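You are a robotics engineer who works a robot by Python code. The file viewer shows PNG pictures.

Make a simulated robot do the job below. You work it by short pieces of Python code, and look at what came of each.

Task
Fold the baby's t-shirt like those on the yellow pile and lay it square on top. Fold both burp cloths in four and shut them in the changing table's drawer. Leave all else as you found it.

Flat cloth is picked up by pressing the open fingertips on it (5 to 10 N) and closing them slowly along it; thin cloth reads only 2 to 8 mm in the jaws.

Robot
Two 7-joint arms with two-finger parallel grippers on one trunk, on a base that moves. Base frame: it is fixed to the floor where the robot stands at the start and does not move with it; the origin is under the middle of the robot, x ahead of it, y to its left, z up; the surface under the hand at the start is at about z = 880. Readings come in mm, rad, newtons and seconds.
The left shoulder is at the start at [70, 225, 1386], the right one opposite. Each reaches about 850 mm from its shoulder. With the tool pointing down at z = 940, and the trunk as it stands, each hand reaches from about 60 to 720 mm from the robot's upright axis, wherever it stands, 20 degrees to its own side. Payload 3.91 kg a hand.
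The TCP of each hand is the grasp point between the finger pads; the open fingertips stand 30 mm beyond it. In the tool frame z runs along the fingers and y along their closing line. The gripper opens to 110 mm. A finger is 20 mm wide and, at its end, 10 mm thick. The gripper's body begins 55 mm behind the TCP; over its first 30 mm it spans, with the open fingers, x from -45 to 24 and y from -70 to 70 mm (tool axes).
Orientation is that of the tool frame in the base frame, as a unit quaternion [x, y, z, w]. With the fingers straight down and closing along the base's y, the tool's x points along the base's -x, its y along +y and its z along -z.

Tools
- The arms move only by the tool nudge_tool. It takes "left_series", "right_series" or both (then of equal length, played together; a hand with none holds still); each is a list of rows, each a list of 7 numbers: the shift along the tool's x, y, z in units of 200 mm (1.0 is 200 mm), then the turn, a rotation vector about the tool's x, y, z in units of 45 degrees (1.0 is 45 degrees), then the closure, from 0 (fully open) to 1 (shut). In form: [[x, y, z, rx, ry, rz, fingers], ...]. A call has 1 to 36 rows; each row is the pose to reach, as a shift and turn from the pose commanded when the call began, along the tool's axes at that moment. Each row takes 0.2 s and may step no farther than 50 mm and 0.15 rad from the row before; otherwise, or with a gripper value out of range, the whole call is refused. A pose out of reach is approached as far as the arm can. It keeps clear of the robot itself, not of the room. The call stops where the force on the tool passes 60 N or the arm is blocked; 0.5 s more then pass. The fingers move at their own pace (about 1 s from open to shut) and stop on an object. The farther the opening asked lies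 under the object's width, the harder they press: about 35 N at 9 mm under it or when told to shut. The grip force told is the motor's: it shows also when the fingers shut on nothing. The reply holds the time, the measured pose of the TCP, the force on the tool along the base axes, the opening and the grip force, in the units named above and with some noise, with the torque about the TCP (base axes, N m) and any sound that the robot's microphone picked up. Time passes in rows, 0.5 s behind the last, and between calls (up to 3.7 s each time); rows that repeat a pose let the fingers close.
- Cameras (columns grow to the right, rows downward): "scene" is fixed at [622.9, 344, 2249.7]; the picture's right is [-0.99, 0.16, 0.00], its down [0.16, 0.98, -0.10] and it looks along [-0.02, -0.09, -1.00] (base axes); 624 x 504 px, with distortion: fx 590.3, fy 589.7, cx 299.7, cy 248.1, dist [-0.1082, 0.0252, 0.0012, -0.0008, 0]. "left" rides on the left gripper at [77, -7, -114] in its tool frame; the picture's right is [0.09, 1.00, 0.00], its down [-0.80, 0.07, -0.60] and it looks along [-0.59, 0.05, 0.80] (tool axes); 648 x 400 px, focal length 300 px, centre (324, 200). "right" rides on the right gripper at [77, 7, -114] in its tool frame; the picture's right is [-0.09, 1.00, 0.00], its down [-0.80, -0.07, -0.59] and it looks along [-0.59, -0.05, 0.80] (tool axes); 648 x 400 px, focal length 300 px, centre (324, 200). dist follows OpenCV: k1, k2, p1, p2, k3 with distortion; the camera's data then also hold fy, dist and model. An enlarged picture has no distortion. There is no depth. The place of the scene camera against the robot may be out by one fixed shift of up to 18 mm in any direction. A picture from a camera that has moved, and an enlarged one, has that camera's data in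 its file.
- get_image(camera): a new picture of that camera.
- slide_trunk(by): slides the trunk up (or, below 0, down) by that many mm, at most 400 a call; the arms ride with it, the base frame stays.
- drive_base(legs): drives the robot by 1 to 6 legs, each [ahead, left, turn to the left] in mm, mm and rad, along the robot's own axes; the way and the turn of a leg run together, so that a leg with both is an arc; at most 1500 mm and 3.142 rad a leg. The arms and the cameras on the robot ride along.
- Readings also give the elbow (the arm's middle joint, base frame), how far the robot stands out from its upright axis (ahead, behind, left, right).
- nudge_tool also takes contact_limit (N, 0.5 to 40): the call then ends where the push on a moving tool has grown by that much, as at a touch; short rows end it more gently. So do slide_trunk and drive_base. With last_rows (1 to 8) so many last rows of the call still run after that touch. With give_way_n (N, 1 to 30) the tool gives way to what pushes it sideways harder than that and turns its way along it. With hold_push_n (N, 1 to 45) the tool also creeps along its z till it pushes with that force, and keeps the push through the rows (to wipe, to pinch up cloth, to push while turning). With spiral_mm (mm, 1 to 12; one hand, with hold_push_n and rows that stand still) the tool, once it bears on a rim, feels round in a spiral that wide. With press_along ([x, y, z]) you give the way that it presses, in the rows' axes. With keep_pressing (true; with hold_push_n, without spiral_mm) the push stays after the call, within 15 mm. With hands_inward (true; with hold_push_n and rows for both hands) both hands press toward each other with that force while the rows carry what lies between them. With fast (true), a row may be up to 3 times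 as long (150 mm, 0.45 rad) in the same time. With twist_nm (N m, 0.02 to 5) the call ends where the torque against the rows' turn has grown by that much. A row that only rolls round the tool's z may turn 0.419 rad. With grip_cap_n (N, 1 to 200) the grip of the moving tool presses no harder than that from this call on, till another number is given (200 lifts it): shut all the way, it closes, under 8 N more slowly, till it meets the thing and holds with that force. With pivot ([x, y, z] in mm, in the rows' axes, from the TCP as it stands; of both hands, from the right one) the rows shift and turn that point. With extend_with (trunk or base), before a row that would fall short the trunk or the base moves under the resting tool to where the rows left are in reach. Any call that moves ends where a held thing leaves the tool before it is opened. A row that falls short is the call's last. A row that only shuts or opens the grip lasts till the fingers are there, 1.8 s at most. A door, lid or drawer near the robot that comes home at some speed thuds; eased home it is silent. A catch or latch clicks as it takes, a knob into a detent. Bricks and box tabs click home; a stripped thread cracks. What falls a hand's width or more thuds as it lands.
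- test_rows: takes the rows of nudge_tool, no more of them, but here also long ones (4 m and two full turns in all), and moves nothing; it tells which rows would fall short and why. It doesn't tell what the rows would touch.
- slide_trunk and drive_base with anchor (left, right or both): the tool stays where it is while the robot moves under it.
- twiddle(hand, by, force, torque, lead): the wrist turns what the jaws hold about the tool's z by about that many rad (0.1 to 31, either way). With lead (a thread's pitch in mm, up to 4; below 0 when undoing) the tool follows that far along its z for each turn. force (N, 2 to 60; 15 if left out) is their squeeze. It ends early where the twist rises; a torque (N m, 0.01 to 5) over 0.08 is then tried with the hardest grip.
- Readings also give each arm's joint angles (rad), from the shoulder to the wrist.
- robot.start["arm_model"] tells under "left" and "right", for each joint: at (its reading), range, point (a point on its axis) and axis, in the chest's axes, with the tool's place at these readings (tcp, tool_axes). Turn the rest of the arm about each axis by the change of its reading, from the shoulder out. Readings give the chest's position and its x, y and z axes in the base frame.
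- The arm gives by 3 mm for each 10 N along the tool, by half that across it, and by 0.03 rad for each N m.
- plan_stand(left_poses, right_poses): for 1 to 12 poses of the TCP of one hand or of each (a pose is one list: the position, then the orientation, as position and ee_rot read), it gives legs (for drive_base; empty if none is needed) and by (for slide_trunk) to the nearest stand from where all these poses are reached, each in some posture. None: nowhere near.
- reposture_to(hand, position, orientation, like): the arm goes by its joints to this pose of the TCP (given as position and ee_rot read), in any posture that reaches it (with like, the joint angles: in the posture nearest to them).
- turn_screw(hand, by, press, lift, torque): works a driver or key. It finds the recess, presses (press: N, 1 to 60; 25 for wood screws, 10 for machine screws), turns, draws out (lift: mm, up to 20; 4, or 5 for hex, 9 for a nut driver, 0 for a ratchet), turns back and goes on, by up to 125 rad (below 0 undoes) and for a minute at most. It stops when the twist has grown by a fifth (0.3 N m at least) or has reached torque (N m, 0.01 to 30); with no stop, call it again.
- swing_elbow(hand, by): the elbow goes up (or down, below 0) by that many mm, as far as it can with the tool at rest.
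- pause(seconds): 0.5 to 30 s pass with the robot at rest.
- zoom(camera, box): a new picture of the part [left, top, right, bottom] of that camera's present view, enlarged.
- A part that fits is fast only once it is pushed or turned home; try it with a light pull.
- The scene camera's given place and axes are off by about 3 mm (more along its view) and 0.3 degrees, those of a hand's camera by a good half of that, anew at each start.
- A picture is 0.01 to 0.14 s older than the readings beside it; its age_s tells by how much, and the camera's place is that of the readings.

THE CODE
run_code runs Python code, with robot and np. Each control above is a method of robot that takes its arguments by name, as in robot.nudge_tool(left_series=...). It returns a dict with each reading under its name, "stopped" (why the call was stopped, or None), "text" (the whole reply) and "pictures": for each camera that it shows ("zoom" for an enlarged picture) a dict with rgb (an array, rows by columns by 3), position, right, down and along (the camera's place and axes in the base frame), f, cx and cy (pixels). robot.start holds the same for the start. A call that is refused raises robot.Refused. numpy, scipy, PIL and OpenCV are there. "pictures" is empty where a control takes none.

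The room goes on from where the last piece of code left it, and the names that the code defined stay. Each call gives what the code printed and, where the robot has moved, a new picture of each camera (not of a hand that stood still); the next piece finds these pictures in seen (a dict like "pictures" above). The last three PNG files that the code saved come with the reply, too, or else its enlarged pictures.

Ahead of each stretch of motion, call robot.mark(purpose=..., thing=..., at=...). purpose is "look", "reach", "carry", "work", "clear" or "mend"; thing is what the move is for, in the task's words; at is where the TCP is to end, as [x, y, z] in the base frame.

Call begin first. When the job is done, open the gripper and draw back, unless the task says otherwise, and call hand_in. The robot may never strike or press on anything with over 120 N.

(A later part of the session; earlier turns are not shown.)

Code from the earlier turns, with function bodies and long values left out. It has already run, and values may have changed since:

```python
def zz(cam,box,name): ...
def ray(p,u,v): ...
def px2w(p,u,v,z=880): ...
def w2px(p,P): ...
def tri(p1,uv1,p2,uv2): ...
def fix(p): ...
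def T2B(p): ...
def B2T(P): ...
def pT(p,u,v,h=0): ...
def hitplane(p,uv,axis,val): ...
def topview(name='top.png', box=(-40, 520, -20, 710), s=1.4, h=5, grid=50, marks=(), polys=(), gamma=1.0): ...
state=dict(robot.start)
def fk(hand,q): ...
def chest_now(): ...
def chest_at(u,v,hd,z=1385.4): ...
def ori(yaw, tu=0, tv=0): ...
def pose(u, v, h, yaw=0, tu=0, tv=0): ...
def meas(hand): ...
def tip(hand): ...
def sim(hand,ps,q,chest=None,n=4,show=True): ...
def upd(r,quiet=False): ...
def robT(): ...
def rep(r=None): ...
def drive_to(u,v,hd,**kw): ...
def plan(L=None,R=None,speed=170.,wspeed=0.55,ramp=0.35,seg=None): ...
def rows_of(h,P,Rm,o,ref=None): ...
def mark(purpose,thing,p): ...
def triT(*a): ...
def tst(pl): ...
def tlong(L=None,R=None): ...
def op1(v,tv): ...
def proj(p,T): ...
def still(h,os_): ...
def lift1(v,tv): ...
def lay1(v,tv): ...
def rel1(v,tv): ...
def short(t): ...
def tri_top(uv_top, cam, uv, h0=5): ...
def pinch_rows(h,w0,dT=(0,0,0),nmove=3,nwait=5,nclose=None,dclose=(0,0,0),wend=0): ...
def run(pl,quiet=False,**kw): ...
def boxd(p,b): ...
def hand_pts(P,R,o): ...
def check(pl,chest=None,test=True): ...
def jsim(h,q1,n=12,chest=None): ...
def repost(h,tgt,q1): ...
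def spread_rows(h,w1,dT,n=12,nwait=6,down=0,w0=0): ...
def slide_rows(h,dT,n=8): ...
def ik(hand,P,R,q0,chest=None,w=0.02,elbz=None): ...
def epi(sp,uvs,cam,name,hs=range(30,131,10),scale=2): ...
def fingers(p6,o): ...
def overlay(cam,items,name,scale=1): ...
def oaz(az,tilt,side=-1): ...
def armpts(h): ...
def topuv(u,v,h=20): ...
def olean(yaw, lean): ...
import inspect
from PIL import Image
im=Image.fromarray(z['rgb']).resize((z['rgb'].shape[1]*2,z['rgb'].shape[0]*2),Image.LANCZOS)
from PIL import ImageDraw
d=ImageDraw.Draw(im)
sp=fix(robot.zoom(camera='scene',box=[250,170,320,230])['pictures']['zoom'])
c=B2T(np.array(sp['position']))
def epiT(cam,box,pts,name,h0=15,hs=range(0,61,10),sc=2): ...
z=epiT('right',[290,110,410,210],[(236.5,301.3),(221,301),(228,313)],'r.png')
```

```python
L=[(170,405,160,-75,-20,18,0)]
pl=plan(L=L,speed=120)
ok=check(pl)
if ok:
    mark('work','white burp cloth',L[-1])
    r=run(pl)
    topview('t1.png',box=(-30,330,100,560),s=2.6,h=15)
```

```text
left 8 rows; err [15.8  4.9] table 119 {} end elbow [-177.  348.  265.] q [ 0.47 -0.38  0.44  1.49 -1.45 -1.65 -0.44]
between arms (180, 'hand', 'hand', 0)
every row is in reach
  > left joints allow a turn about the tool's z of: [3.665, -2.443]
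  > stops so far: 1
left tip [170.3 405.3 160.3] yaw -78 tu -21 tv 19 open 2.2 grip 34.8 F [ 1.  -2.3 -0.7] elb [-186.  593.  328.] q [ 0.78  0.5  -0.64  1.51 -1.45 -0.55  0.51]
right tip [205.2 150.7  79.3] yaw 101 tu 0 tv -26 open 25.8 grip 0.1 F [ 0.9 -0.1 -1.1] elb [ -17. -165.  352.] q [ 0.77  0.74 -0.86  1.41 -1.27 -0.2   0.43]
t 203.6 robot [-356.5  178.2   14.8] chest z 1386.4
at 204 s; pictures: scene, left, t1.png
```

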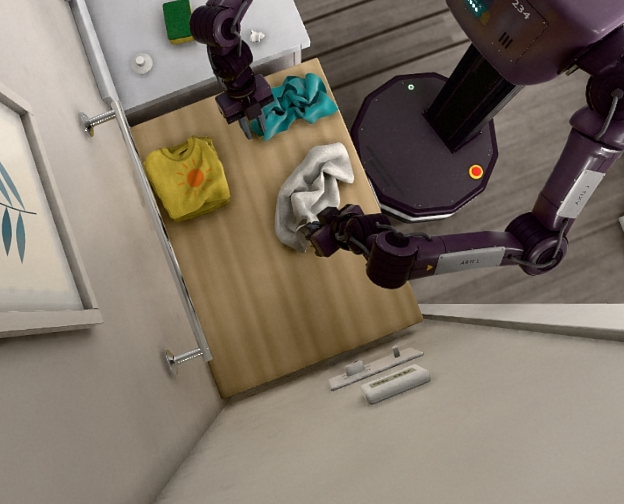

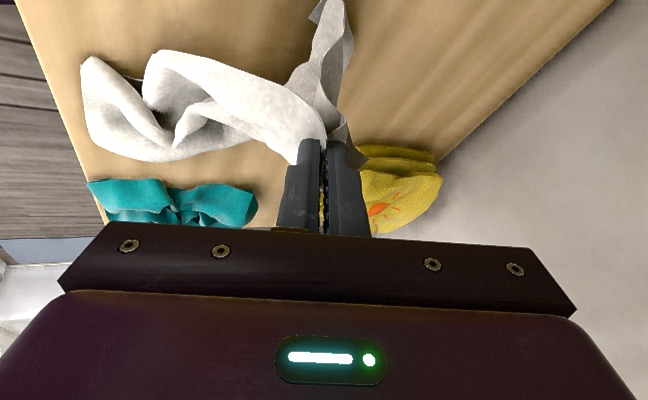

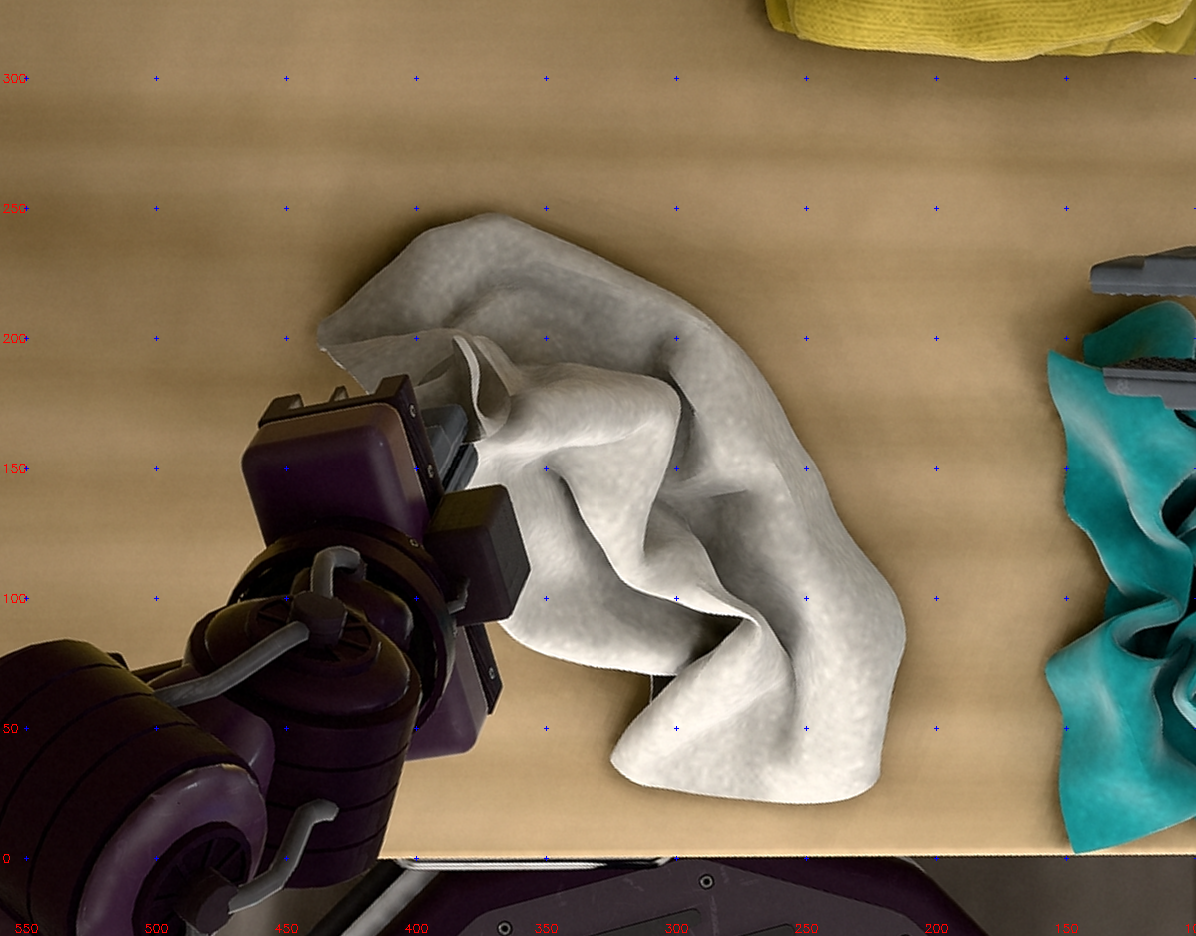

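```python
b=robot.get_image(camera='right')['pictures']['right']
Image.fromarray(b['rgb']).resize((1296,800),Image.LANCZOS).save('r0.png')
z=epiT('right',[280,100,560,260],[(203,438),(200,385),(40,325),(60,310)],'r.png',hs=range(0,61,20))
zz('left',(230,0,430,180),'l.png')
```

```text
{'position': array([ 472.8,  297.9, 1134.8]), 'right': array([0.81, 0.55, 0.21]), 'down': array([ 0.12, -0.51,  0.85]), 'along': array([ 0.57, -0.67, -0.48]), 'f': 666.0, 'cx': 310.7, 'cy': 444.4, 'age_s': 0.107} (400, 648, 3)
at 204 s; pictures: r0.png, r.png, l.png
```

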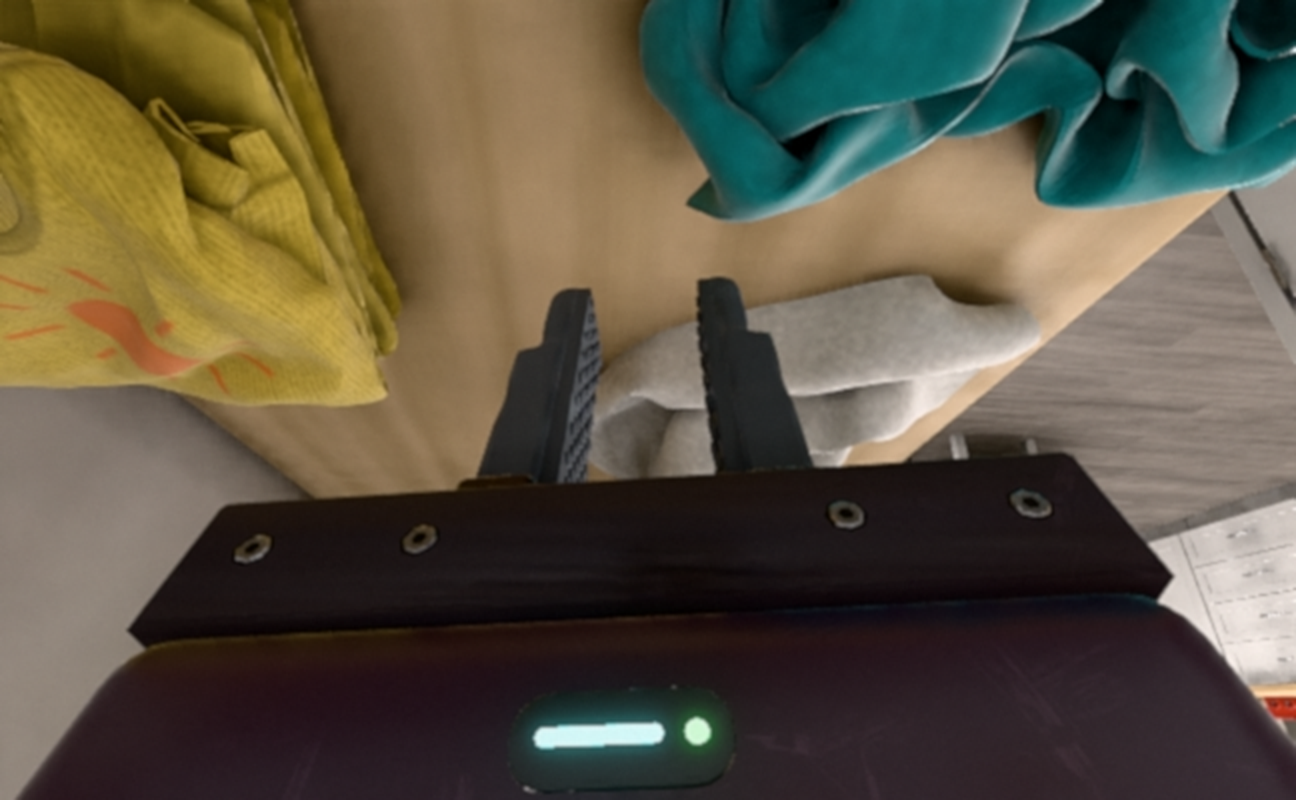

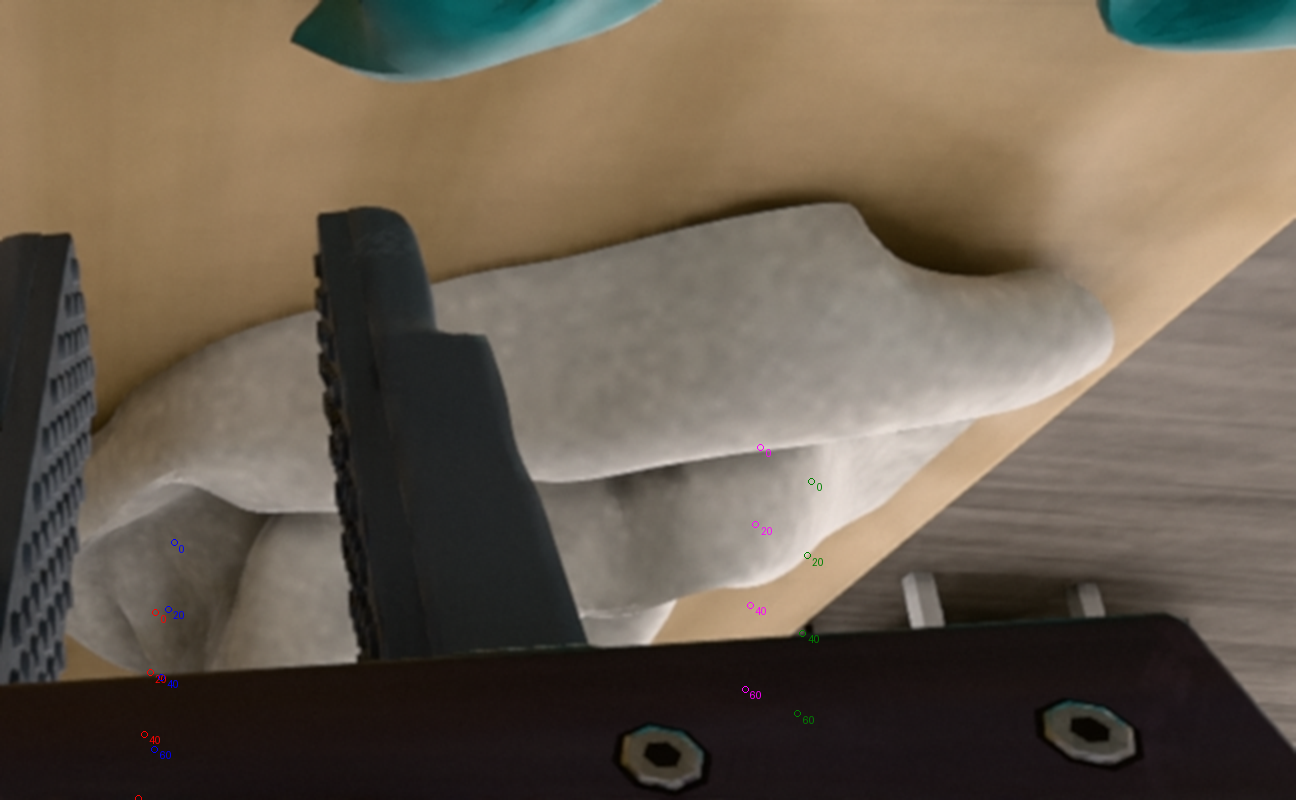

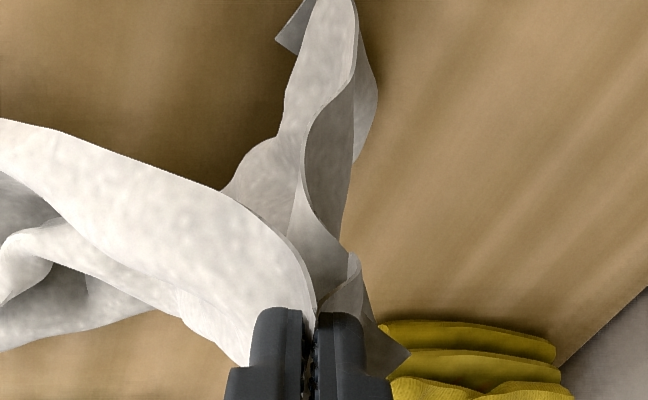

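```python
z=robot.zoom(camera='left',box=[260,0,400,90])['pictures']['zoom']
Image.fromarray(z['rgb']).resize((z['rgb'].shape[1]*2,z['rgb'].shape[0]*2),Image.LANCZOS).save('l.png')
zl=z
a=robot.get_image(camera='left')['pictures']['left']
for h in (2,10,20):
    print(h,[pT(a,x,y,h).round(0) for x,y in [(308,18),(316,24),(320,0),(345,0),(353,40),(80,65),(97,57),(155,52),(140,80)]])
topview('t1.png',box=(10,270,200,470),s=4.4,h=10,grid=20)
```

```text
2 [array([194., 398.,   2.]), array([203., 395.,   2.]), array([199., 414.,   2.]), array([219., 420.,   2.]), array([242., 391.,   2.]), array([ 23., 310.,   2.]), array([ 37., 321.,   2.]), array([ 79., 336.,   2.]), array([ 65., 305.,   2.])]
10 [array([191., 401.,  10.]), array([200., 399.,  10.]), array([196., 417.,  10.]), array([216., 423.,  10.]), array([238., 395.,  10.]), array([ 26., 316.,  10.]), array([ 39., 327.,  10.]), array([ 79., 342.,  10.]), array([ 66., 311.,  10.])]
20 [array([188., 406.,  20.]), array([196., 403.,  20.]), array([192., 421.,  20.]), array([211., 427.,  20.]), array([232., 400.,  20.]), array([ 29., 324.,  20.]), array([ 41., 334.,  20.]), array([ 80., 349.,  20.]), array([ 68., 320.,  20.])]
at 204 s; pictures: l.png, t1.png
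```

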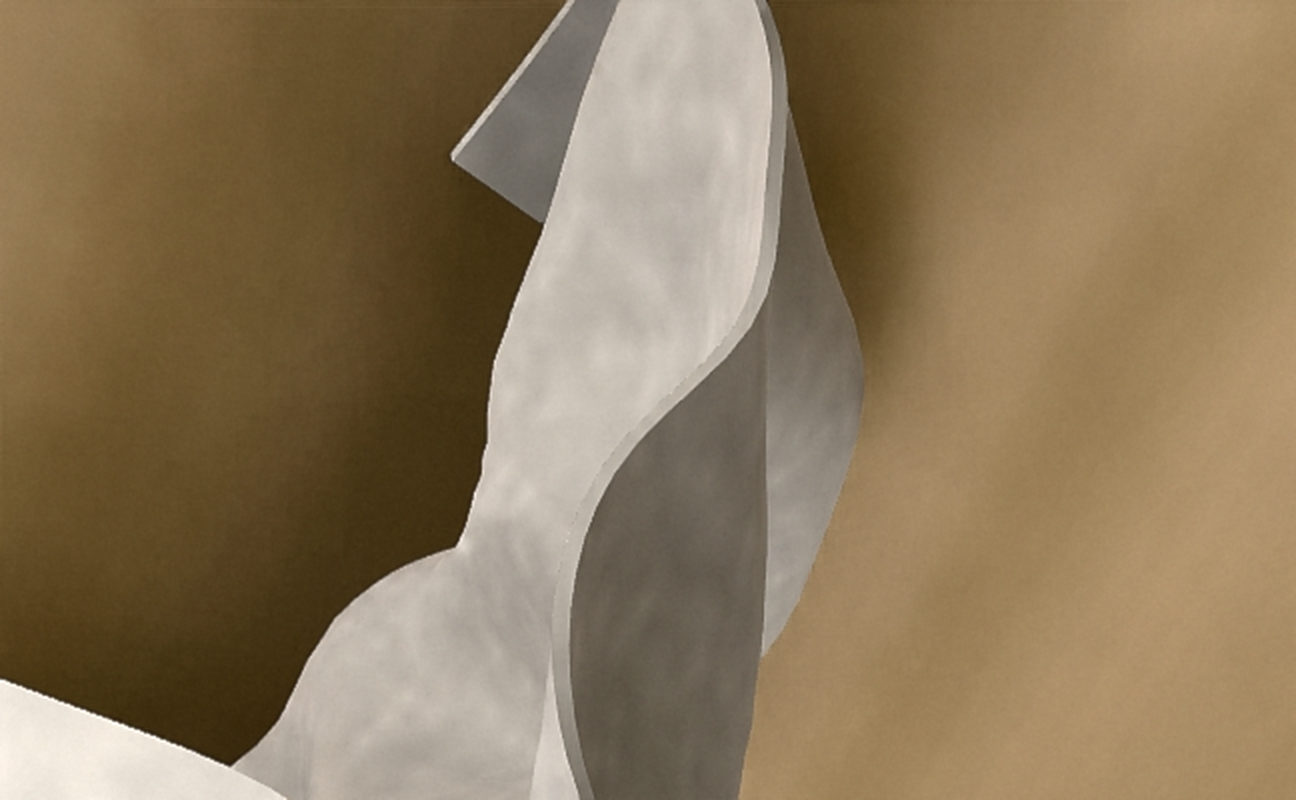

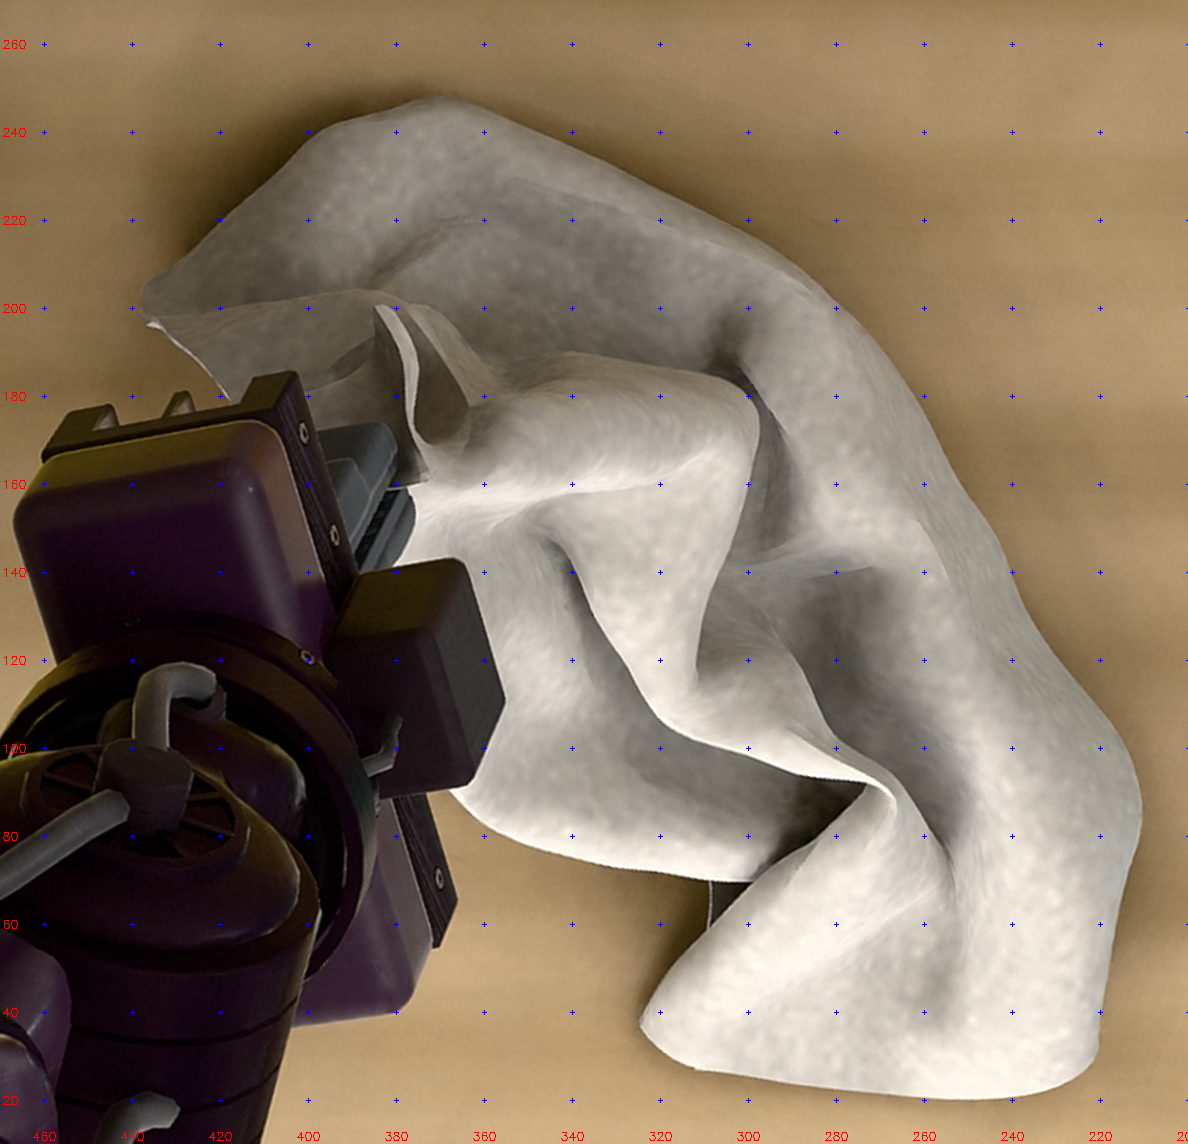

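```python
L=[(178,365,250,-85,-34,14,0),(185,335,325,-90,-44,10,0)]
pl=plan(L=L,speed=130)
ok=check(pl)
print(ok)
```

```text
left 9 rows; err [0. 0.] table 217 {'wallL': (3, 'arm', 8)} end elbow [-145.  635.  471.] q [ 1.4   0.65 -1.25  1.97 -1.21 -0.58  0.84]
between arms (227, 'hand', 'wrist', 8)
every row is in reach
True
at 204 s; pictures: scene
```

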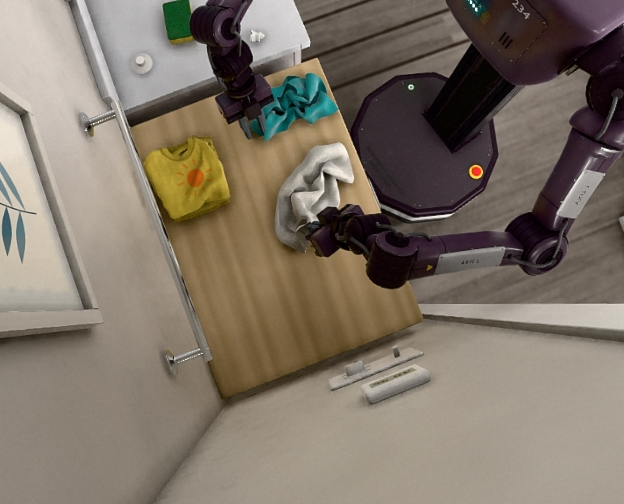

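```python
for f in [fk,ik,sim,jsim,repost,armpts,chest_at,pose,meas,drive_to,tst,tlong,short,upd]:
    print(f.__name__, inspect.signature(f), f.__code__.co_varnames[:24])
am=robot.start['arm_model']['left']
print(am)
print(state.keys())
```

```text
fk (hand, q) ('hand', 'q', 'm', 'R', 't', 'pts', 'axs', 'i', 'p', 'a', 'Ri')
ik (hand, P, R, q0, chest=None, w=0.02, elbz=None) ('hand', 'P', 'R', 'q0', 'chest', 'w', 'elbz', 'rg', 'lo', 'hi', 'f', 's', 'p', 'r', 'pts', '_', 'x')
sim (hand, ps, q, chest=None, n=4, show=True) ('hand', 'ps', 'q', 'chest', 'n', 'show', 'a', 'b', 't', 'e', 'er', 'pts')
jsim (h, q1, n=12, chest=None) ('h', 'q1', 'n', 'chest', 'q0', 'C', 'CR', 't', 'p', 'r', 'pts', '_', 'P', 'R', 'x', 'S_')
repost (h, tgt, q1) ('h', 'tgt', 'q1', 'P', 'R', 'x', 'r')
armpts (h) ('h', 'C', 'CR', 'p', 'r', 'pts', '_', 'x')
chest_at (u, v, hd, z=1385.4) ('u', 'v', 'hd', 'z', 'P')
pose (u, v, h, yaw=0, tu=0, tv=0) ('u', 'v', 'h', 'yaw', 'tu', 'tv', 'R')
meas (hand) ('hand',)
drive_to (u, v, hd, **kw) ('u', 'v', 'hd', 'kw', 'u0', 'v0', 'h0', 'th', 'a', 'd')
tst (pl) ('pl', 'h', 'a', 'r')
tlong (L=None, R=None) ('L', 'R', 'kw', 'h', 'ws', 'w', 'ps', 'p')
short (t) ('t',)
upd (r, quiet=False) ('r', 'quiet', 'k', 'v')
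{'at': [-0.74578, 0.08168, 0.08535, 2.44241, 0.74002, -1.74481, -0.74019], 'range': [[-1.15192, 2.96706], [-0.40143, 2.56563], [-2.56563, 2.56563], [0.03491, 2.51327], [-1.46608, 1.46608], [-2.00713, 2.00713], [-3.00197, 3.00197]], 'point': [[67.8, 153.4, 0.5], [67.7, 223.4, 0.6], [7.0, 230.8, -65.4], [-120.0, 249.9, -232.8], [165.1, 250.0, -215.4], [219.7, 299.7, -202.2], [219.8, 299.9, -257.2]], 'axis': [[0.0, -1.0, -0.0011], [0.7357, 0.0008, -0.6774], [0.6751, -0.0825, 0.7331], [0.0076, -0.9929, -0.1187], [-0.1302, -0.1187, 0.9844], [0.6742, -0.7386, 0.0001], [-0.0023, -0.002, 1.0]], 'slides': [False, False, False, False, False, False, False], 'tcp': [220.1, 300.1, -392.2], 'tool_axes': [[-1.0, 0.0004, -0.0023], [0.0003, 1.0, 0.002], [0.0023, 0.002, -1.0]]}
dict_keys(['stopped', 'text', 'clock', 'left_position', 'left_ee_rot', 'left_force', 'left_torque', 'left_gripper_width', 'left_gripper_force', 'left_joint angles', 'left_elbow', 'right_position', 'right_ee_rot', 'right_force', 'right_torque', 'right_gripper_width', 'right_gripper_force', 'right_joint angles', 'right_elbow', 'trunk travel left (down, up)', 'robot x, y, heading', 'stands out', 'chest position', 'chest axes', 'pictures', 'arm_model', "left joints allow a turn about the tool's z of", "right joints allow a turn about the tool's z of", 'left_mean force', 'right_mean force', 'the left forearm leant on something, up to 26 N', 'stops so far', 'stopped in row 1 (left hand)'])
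at 204 s; pictures: none, as the robot has not moved
```

```python
from scipy.optimize import least_squares
from scipy.spatial.transform import Rotation as Ro
print(state['chest position'],state['chest axes'])
P,R=pose(185,335,325,-90,-44,10); print(P,type(R))
print(chest_at(-356.5,178.2,14.8))
o=fk('left',np.array(state['left_joint angles'])); print([type(x) for x in o], o[0], np.round(o[2]))
print(state['left_elbow'], meas('left'))
```

```text
[98.9, -122.8, 1386.4] [[0.8963, 0.4434, -0.0045], [-0.4434, 0.8963, 0.0005], [0.0042, 0.0016, 1.0]]
[ 570.73  137.19 1224.17] <class 'numpy.ndarray'>
(array([  88.62, -121.72, 1385.4 ]), array([[-0.76, -0.65,  0.  ],
       [ 0.65, -0.76,  0.  ],
       [ 0.  ,  0.  ,  1.  ]]))
[<class 'numpy.ndarray'>, <class 'numpy.ndarray'>, <class 'numpy.ndarray'>, <class 'numpy.ndarray'>] [ 553.48   95.95 -317.8 ] [[  68.  153.    0.]
 [  68.  223.    0.]
 [ 123.  267.  -56.]
 [ 269.  357. -179.]
 [ 510.  225. -100.]
 [ 506.  169. -149.]
 [ 520.  147. -198.]]
[177.0, 316.0, 1206.0] (array([ 551.9,  209.7, 1065. ]), array([[-0.37,  0.84,  0.39],
       [ 0.85,  0.48, -0.23],
       [-0.38,  0.25, -0.89]]))
at 204 s; pictures: none, as the robot has not moved
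```

```python
def chest_now():
    return np.array(state['chest position']), np.array(state['chest axes']).T
def chest_T(u,v,hd,z=None):
    C,CR=chest_now(); u0,v0,h0=robT()
    return None
def postures(hand,wp,chest=None,n=60,seed=0,show=True):
    C,CR=chest or chest_now()
    P,R=pose(*wp[:6]); Pc=CR.T@(P-C); Rc=CR.T@R
    rg=np.array(robot.start['arm_model'][hand]['range']); lo=rg[:,0]+0.03; hi=rg[:,1]-0.03
    rng=np.random.default_rng(seed); out=[]
    for k in range(n):
        q0=lo+(hi-lo)*rng.random(7)
        def f(q):
            p,r,pts,_=fk(hand,q)
            return np.r_[(p-Pc)/100,Ro.from_matrix(Rc.T@r).as_rotvec()*2,(q-q0)*0.002]
        s=least_squares(f,q0,bounds=(lo,hi),max_nfev=60)
        if np.abs(s.fun[:6]).max()<0.01:
            q=s.x; pts=fk(hand,q)[2]; e=B2T(C+CR@pts[3])
            out.append((q,e,np.min(np.r_[q-rg[:,0],rg[:,1]-q])))
    out.sort(key=lambda t:t[1][1])
    if show:
        for q,e,m in out[::max(1,len(out)//14)]:
            print(np.round(q,2),'elb',np.round(e),'margin %.2f'%m,'camOK' if (abs(q[6])>=0.75 or q[5]>=-1.42) else 'CAM')
    return out
print(robT())
o=postures('left',(185,335,325,-90,-44,10))
print()
o=postures('left',(230,335,325,-90,-55,0))
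```

```text
(np.float64(-356.4627052267527), np.float64(178.15788399889257), np.float64(14.841467016991706))
[ 0.27 -0.27 -0.24  2.05 -0.26 -1.61 -1.35] elb [-229.  354.  236.] margin 0.13 camOK
[ 0.27 -0.23 -0.3   2.06 -0.03 -1.61 -1.5 ] elb [-230.  365.  234.] margin 0.17 camOK
[ 0.4  -0.1  -0.53  2.02  0.83 -1.64 -2.06] elb [-206.  407.  240.] margin 0.30 camOK
[ 1.08  0.51 -0.86  1.93 -1.44 -0.76  0.72] elb [-142.  604.  393.] margin 0.03 camOK
[ 1.11  0.53 -0.9   1.94 -1.41 -0.74  0.73] elb [-142.  609.  402.] margin 0.06 camOK
[ 2.06  0.59 -2.01  2.02 -0.77 -0.34  1.12] elb [-156.  618.  623.] margin 0.49 camOK
[-1.12  2.54  1.17  2.02 -0.8  -0.35  1.1 ] elb [-155.  622.  614.] margin 0.03 camOK
[-1.12  2.54  1.17  2.02 -0.8  -0.35  1.1 ] elb [-155.  622.  614.] margin 0.03 camOK
[-1.12  2.54  1.17  2.02 -0.8  -0.35  1.1 ] elb [-155.  622.  614.] margin 0.03 camOK
[-1.12  2.54  1.17  2.02 -0.8  -0.35  1.1 ] elb [-155.  622.  614.] margin 0.03 camOK
[-1.12  2.53  1.18  2.02 -0.8  -0.35  1.1 ] elb [-155.  623.  613.] margin 0.03 camOK
[ 1.25  0.6  -1.08  1.96 -1.3  -0.65  0.79] elb [-143.  626.  437.] margin 0.16 camOK
[ 1.39  0.65 -1.24  1.97 -1.21 -0.59  0.84] elb [-145.  635.  469.] margin 0.25 camOK
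[ 1.79  0.66 -1.7   2.   -0.96 -0.43  1.  ] elb [-150.  637.  561.] margin 0.51 camOK
[ 1.75  0.67 -1.65  2.   -0.99 -0.44  0.98] elb [-149.  639.  550.] margin 0.48 camOK
[ 1.67  0.67 -1.57  1.99 -1.03 -0.47  0.95] elb [-148.  640.  534.] margin 0.43 camOK

[ 0.37 -0.2  -0.59  1.9   0.99 -1.26 -2.29] elb [-206.  375.  243.] margin 0.20 camOK
[ 0.4  -0.01 -0.64  1.94  0.61 -1.34 -1.78] elb [-210.  432.  239.] margin 0.39 camOK
[ 0.42  0.08 -0.61  1.96  0.25 -1.35 -1.41] elb [-213.  459.  241.] margin 0.48 camOK
[ 0.43  0.11 -0.59  1.96  0.07 -1.36 -1.23] elb [-212.  469.  244.] margin 0.51 camOK
[ 0.52  0.19 -0.54  1.95 -0.5  -1.34 -0.66] elb [-198.  497.  259.] margin 0.57 camOK
[ 2.32  0.17 -2.4   1.94 -0.56 -0.48  1.41] elb [-130.  505.  701.] margin 0.17 camOK
[ 0.8   0.34 -0.7   1.89 -1.07 -1.21  0.11] elb [-157.  553.  319.] margin 0.40 camOK
[ 0.99  0.44 -0.9   1.88 -1.13 -1.1   0.37] elb [-141.  584.  366.] margin 0.34 camOK
[ 1.95  0.45 -1.97  1.92 -0.84 -0.64  1.09] elb [-118.  589.  603.] margin 0.60 camOK
[ 1.94  0.45 -1.96  1.92 -0.84 -0.65  1.08] elb [-118.  590.  602.] margin 0.60 camOK
[ 1.86  0.49 -1.87  1.91 -0.88 -0.68  1.02] elb [-118.  599.  580.] margin 0.58 camOK
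[ 1.85  0.49 -1.86  1.91 -0.89 -0.69  1.02] elb [-118.  600.  578.] margin 0.58 camOK
[ 1.84  0.49 -1.85  1.91 -0.89 -0.69  1.01] elb [-118.  600.  577.] margin 0.58 camOK
[ 1.15  0.5  -1.08  1.88 -1.12 -1.01  0.53] elb [-132.  601.  407.] margin 0.35 camOK
[ 1.17  0.51 -1.1   1.88 -1.12 -1.    0.54] elb [-131.  602.  410.] margin 0.35 camOK
[ 1.28  0.53 -1.22  1.88 -1.09 -0.95  0.63] elb [-127.  609.  437.] margin 0.37 camOK
[ 1.29  0.53 -1.23  1.88 -1.09 -0.94  0.64] elb [-127.  610.  440.] margin 0.38 camOK
[ 1.31  0.54 -1.26  1.88 -1.08 -0.93  0.66] elb [-126.  611.  446.] margin 0.38 camOK
[ 1.42  0.55 -1.38  1.89 -1.06 -0.88  0.73] elb [-123.  614.  472.] margin 0.41 camOK
[ 1.47  0.55 -1.44  1.89 -1.04 -0.85  0.77] elb [-122.  615.  484.] margin 0.43 camOK
[ 1.48  0.55 -1.45  1.89 -1.04 -0.85  0.77] elb [-121.  615.  487.] margin 0.43 camOK
at 204 s; pictures: none, as the robot has not moved
```

```python
tgt=(218,350,325,-90,-54,2)
o=postures('left',tgt,show=False)
cand=[t for t in o if t[1][2]<270 and -1.6<t[0][6]<-0.9]
for t in cand: print(np.round(t[0],2),np.round(t[1]))
q1=min(cand,key=lambda t:abs(t[0][6]+1.15))[0]
jsim('left',q1)
```

```text
[ 0.33  0.01 -0.49  2.01  0.17 -1.37 -1.47] [-230.  436.  231.]
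[ 0.34  0.04 -0.46  2.02 -0.03 -1.37 -1.28] [-230.  444.  232.]
0.00 tip [169. 404. 161.] elb [-183.  592.  328.] clear 59
0.08 tip [193. 380. 174.] elb [-183.  581.  318.] clear 69
0.17 tip [213. 359. 190.] elb [-184.  570.  307.] clear 79
0.25 tip [229. 342. 209.] elb [-186.  559.  297.] clear 90
0.33 tip [242. 329. 229.] elb [-189.  547.  288.] clear 102
0.42 tip [251. 321. 249.] elb [-192.  535.  279.] clear 114
0.50 tip [256. 318. 268.] elb [-196.  523.  270.] clear 127
0.58 tip [258. 318. 286.] elb [-201.  510.  262.] clear 140
0.67 tip [256. 321. 301.] elb [-205.  497.  255.] clear 154
0.75 tip [251. 327. 312.] elb [-211.  484.  248.] clear 168
0.83 tip [243. 335. 320.] elb [-217.  471.  242.] clear 182
0.92 tip [232. 343. 324.] elb [-223.  458.  236.] clear 197
1.00 tip [218. 350. 325.] elb [-230.  444.  232.] clear 195
at 204 s; pictures: none, as the robot has not moved
```

```python
mark('work','white burp cloth',tgt+(0,))
r=repost('left',tgt,q1)
rep()
topview('t1.png',box=(50,380,180,520),s=3.2,h=80,grid=50)
b=robot.get_image(camera='right')['pictures']['right']
Image.fromarray(b['rgb']).resize((1296,800),Image.LANCZOS).save('r0.png')
a=robot.get_image(camera='left')['pictures']['left']
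Image.fromarray(a['rgb']).resize((1296,800),Image.LANCZOS).save('l0.png')
```

```text
> stops so far: 1
left tip [218.1 349.9 324.9] yaw -91 tu -54 tv 3 open 2.1 grip 35.6 F [-0.6  0.4 -2.4] elb [-158.  590.  354.] q [ 0.92  0.47 -0.8   1.93 -1.2  -1.07  0.38]
right tip [205.3 150.4  79.3] yaw 101 tu 0 tv -26 open 25.8 grip 0.0 F [ 1.  -0.2 -1.1] elb [ -17. -165.  352.] q [ 0.77  0.74 -0.86  1.41 -1.27 -0.2   0.43]
t 205.8 robot [-356.5  178.2   14.8] chest z 1386.4
left tip [218.1 349.9 324.9] yaw -91 tu -54 tv 3 open 2.1 grip 35.6 F [-0.6  0.4 -2.4] elb [-158.  590.  354.] q [ 0.92  0.47 -0.8   1.93 -1.2  -1.07  0.38]
right tip [205.3 150.4  79.3] yaw 101 tu 0 tv -26 open 25.8 grip 0.0 F [ 1.  -0.2 -1.1] elb [ -17. -165.  352.] q [ 0.77  0.74 -0.86  1.41 -1.27 -0.2   0.43]
t 205.8 robot [-356.5  178.2   14.8] chest z 1386.4
at 208 s; pictures: scene, left, t1.png, r0.png, l0.png
```

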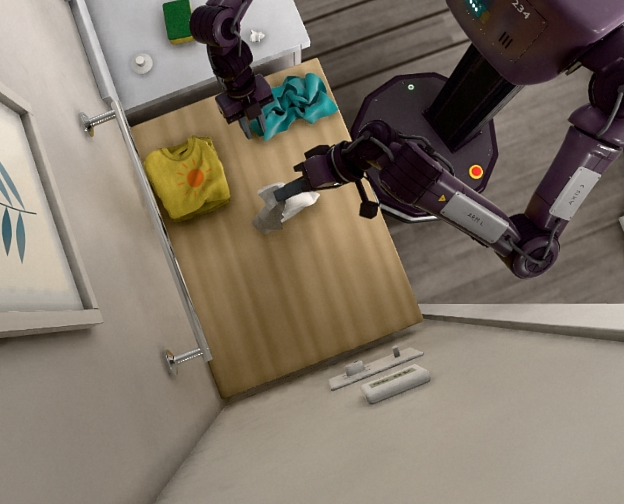

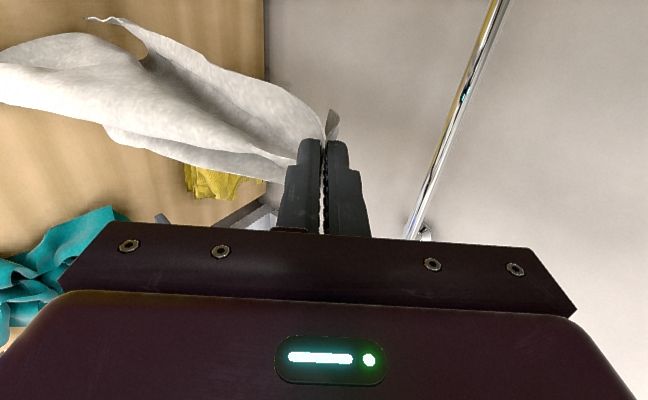

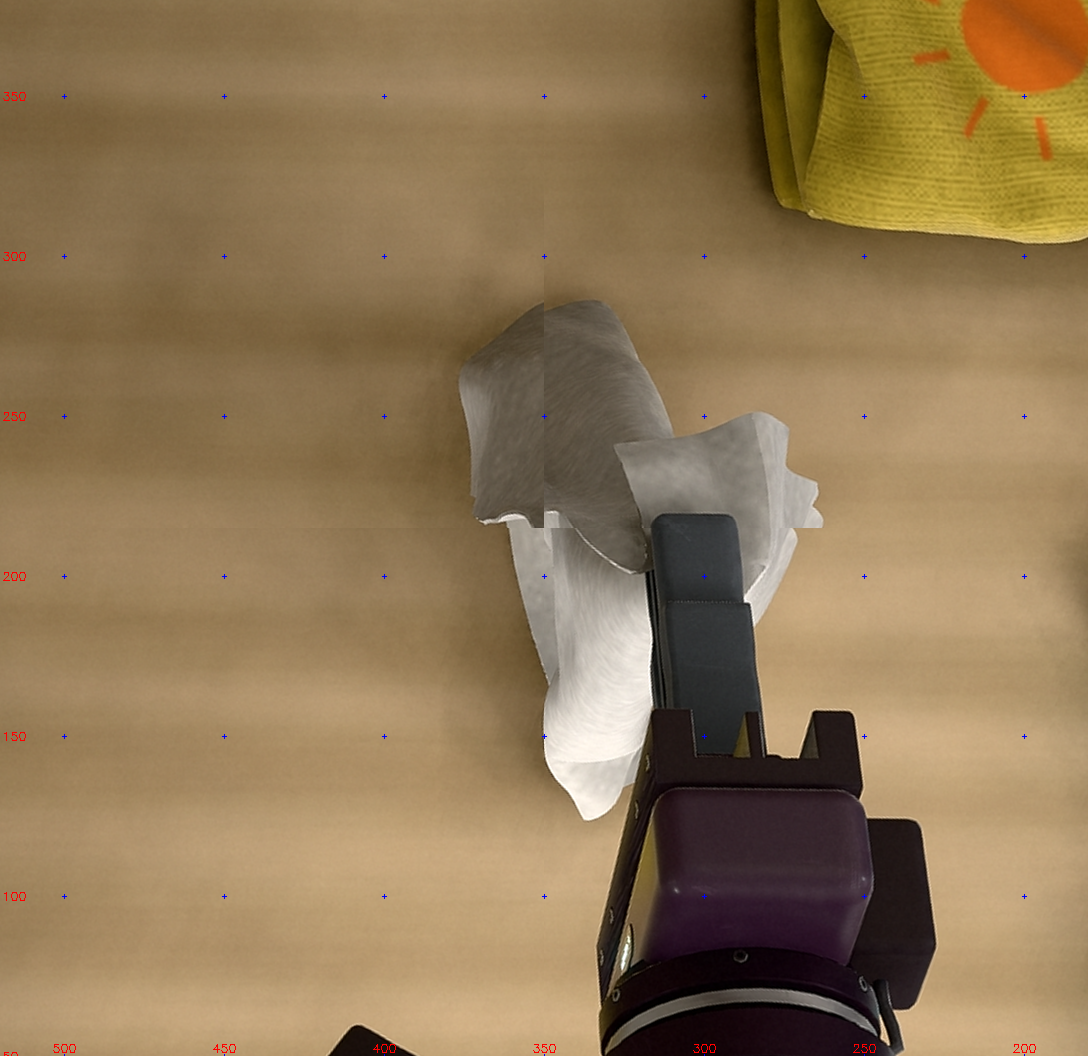

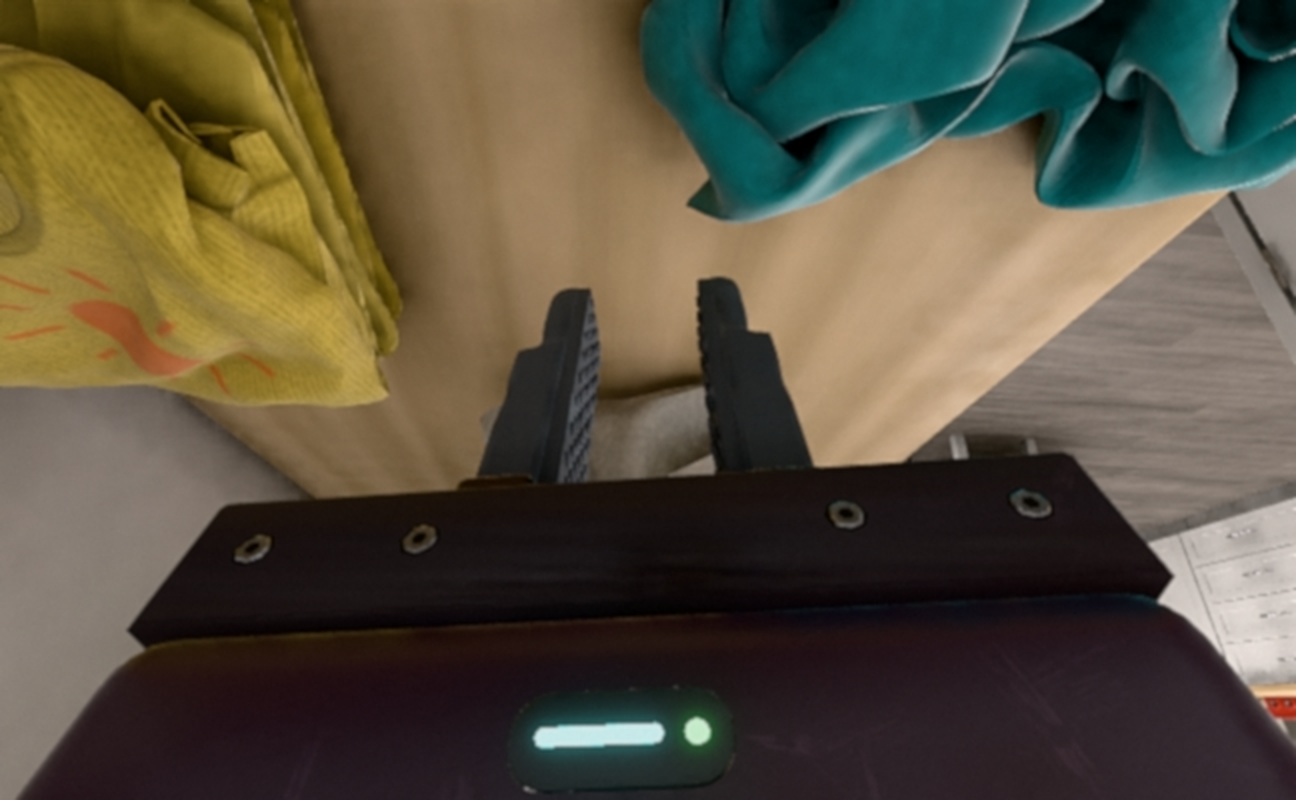

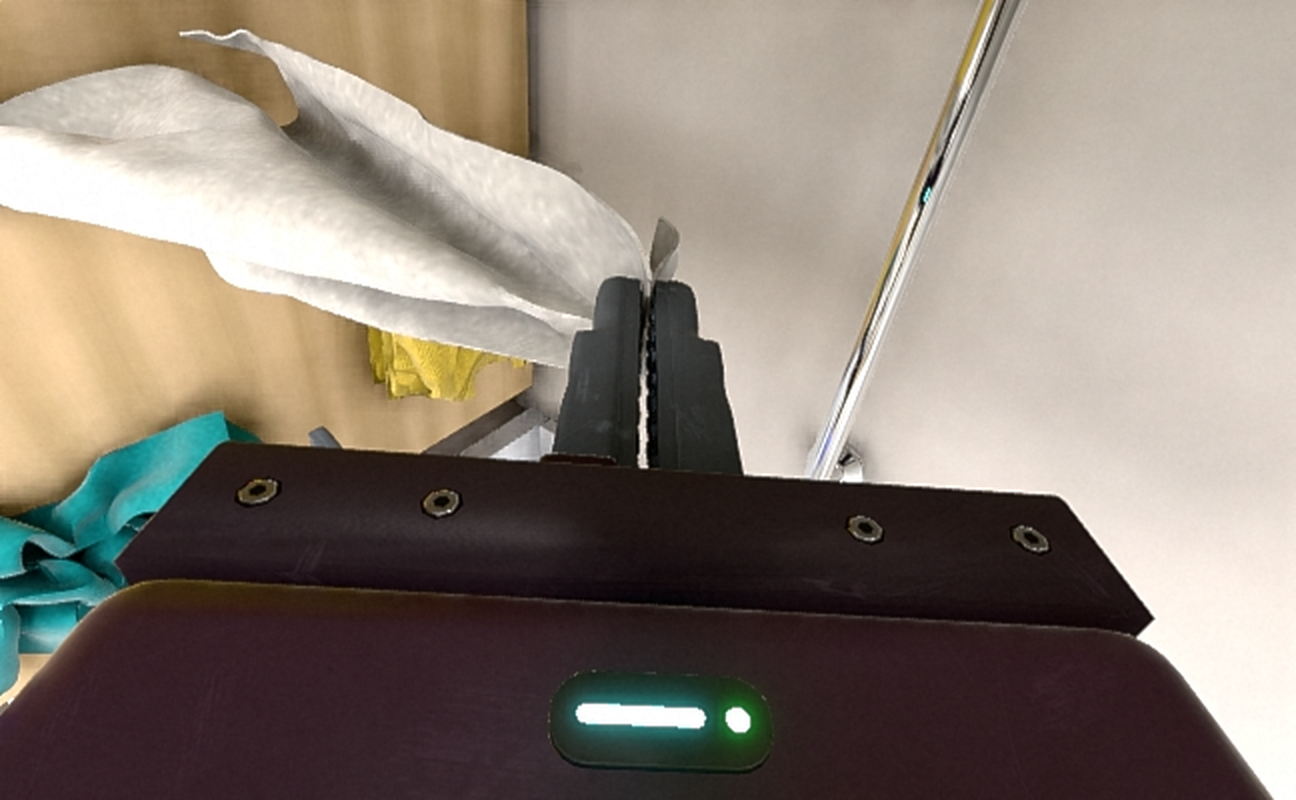

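```python
topview('t1.png',box=(90,310,230,420),s=5,h=80,grid=20)
z=robot.zoom(camera='left',box=[0,0,340,210])['pictures']['zoom']
Image.fromarray(z['rgb']).resize((z['rgb'].shape[1]*2,z['rgb'].shape[0]*2),Image.LANCZOS).save('l.png'); zl=z
z=epiT('right',[220,160,440,260],[(125,335),(218,372)],'r.png',h0=80,hs=range(0,121,20))
```

```text
at 210 s; pictures: t1.png, l.png, r.png
```

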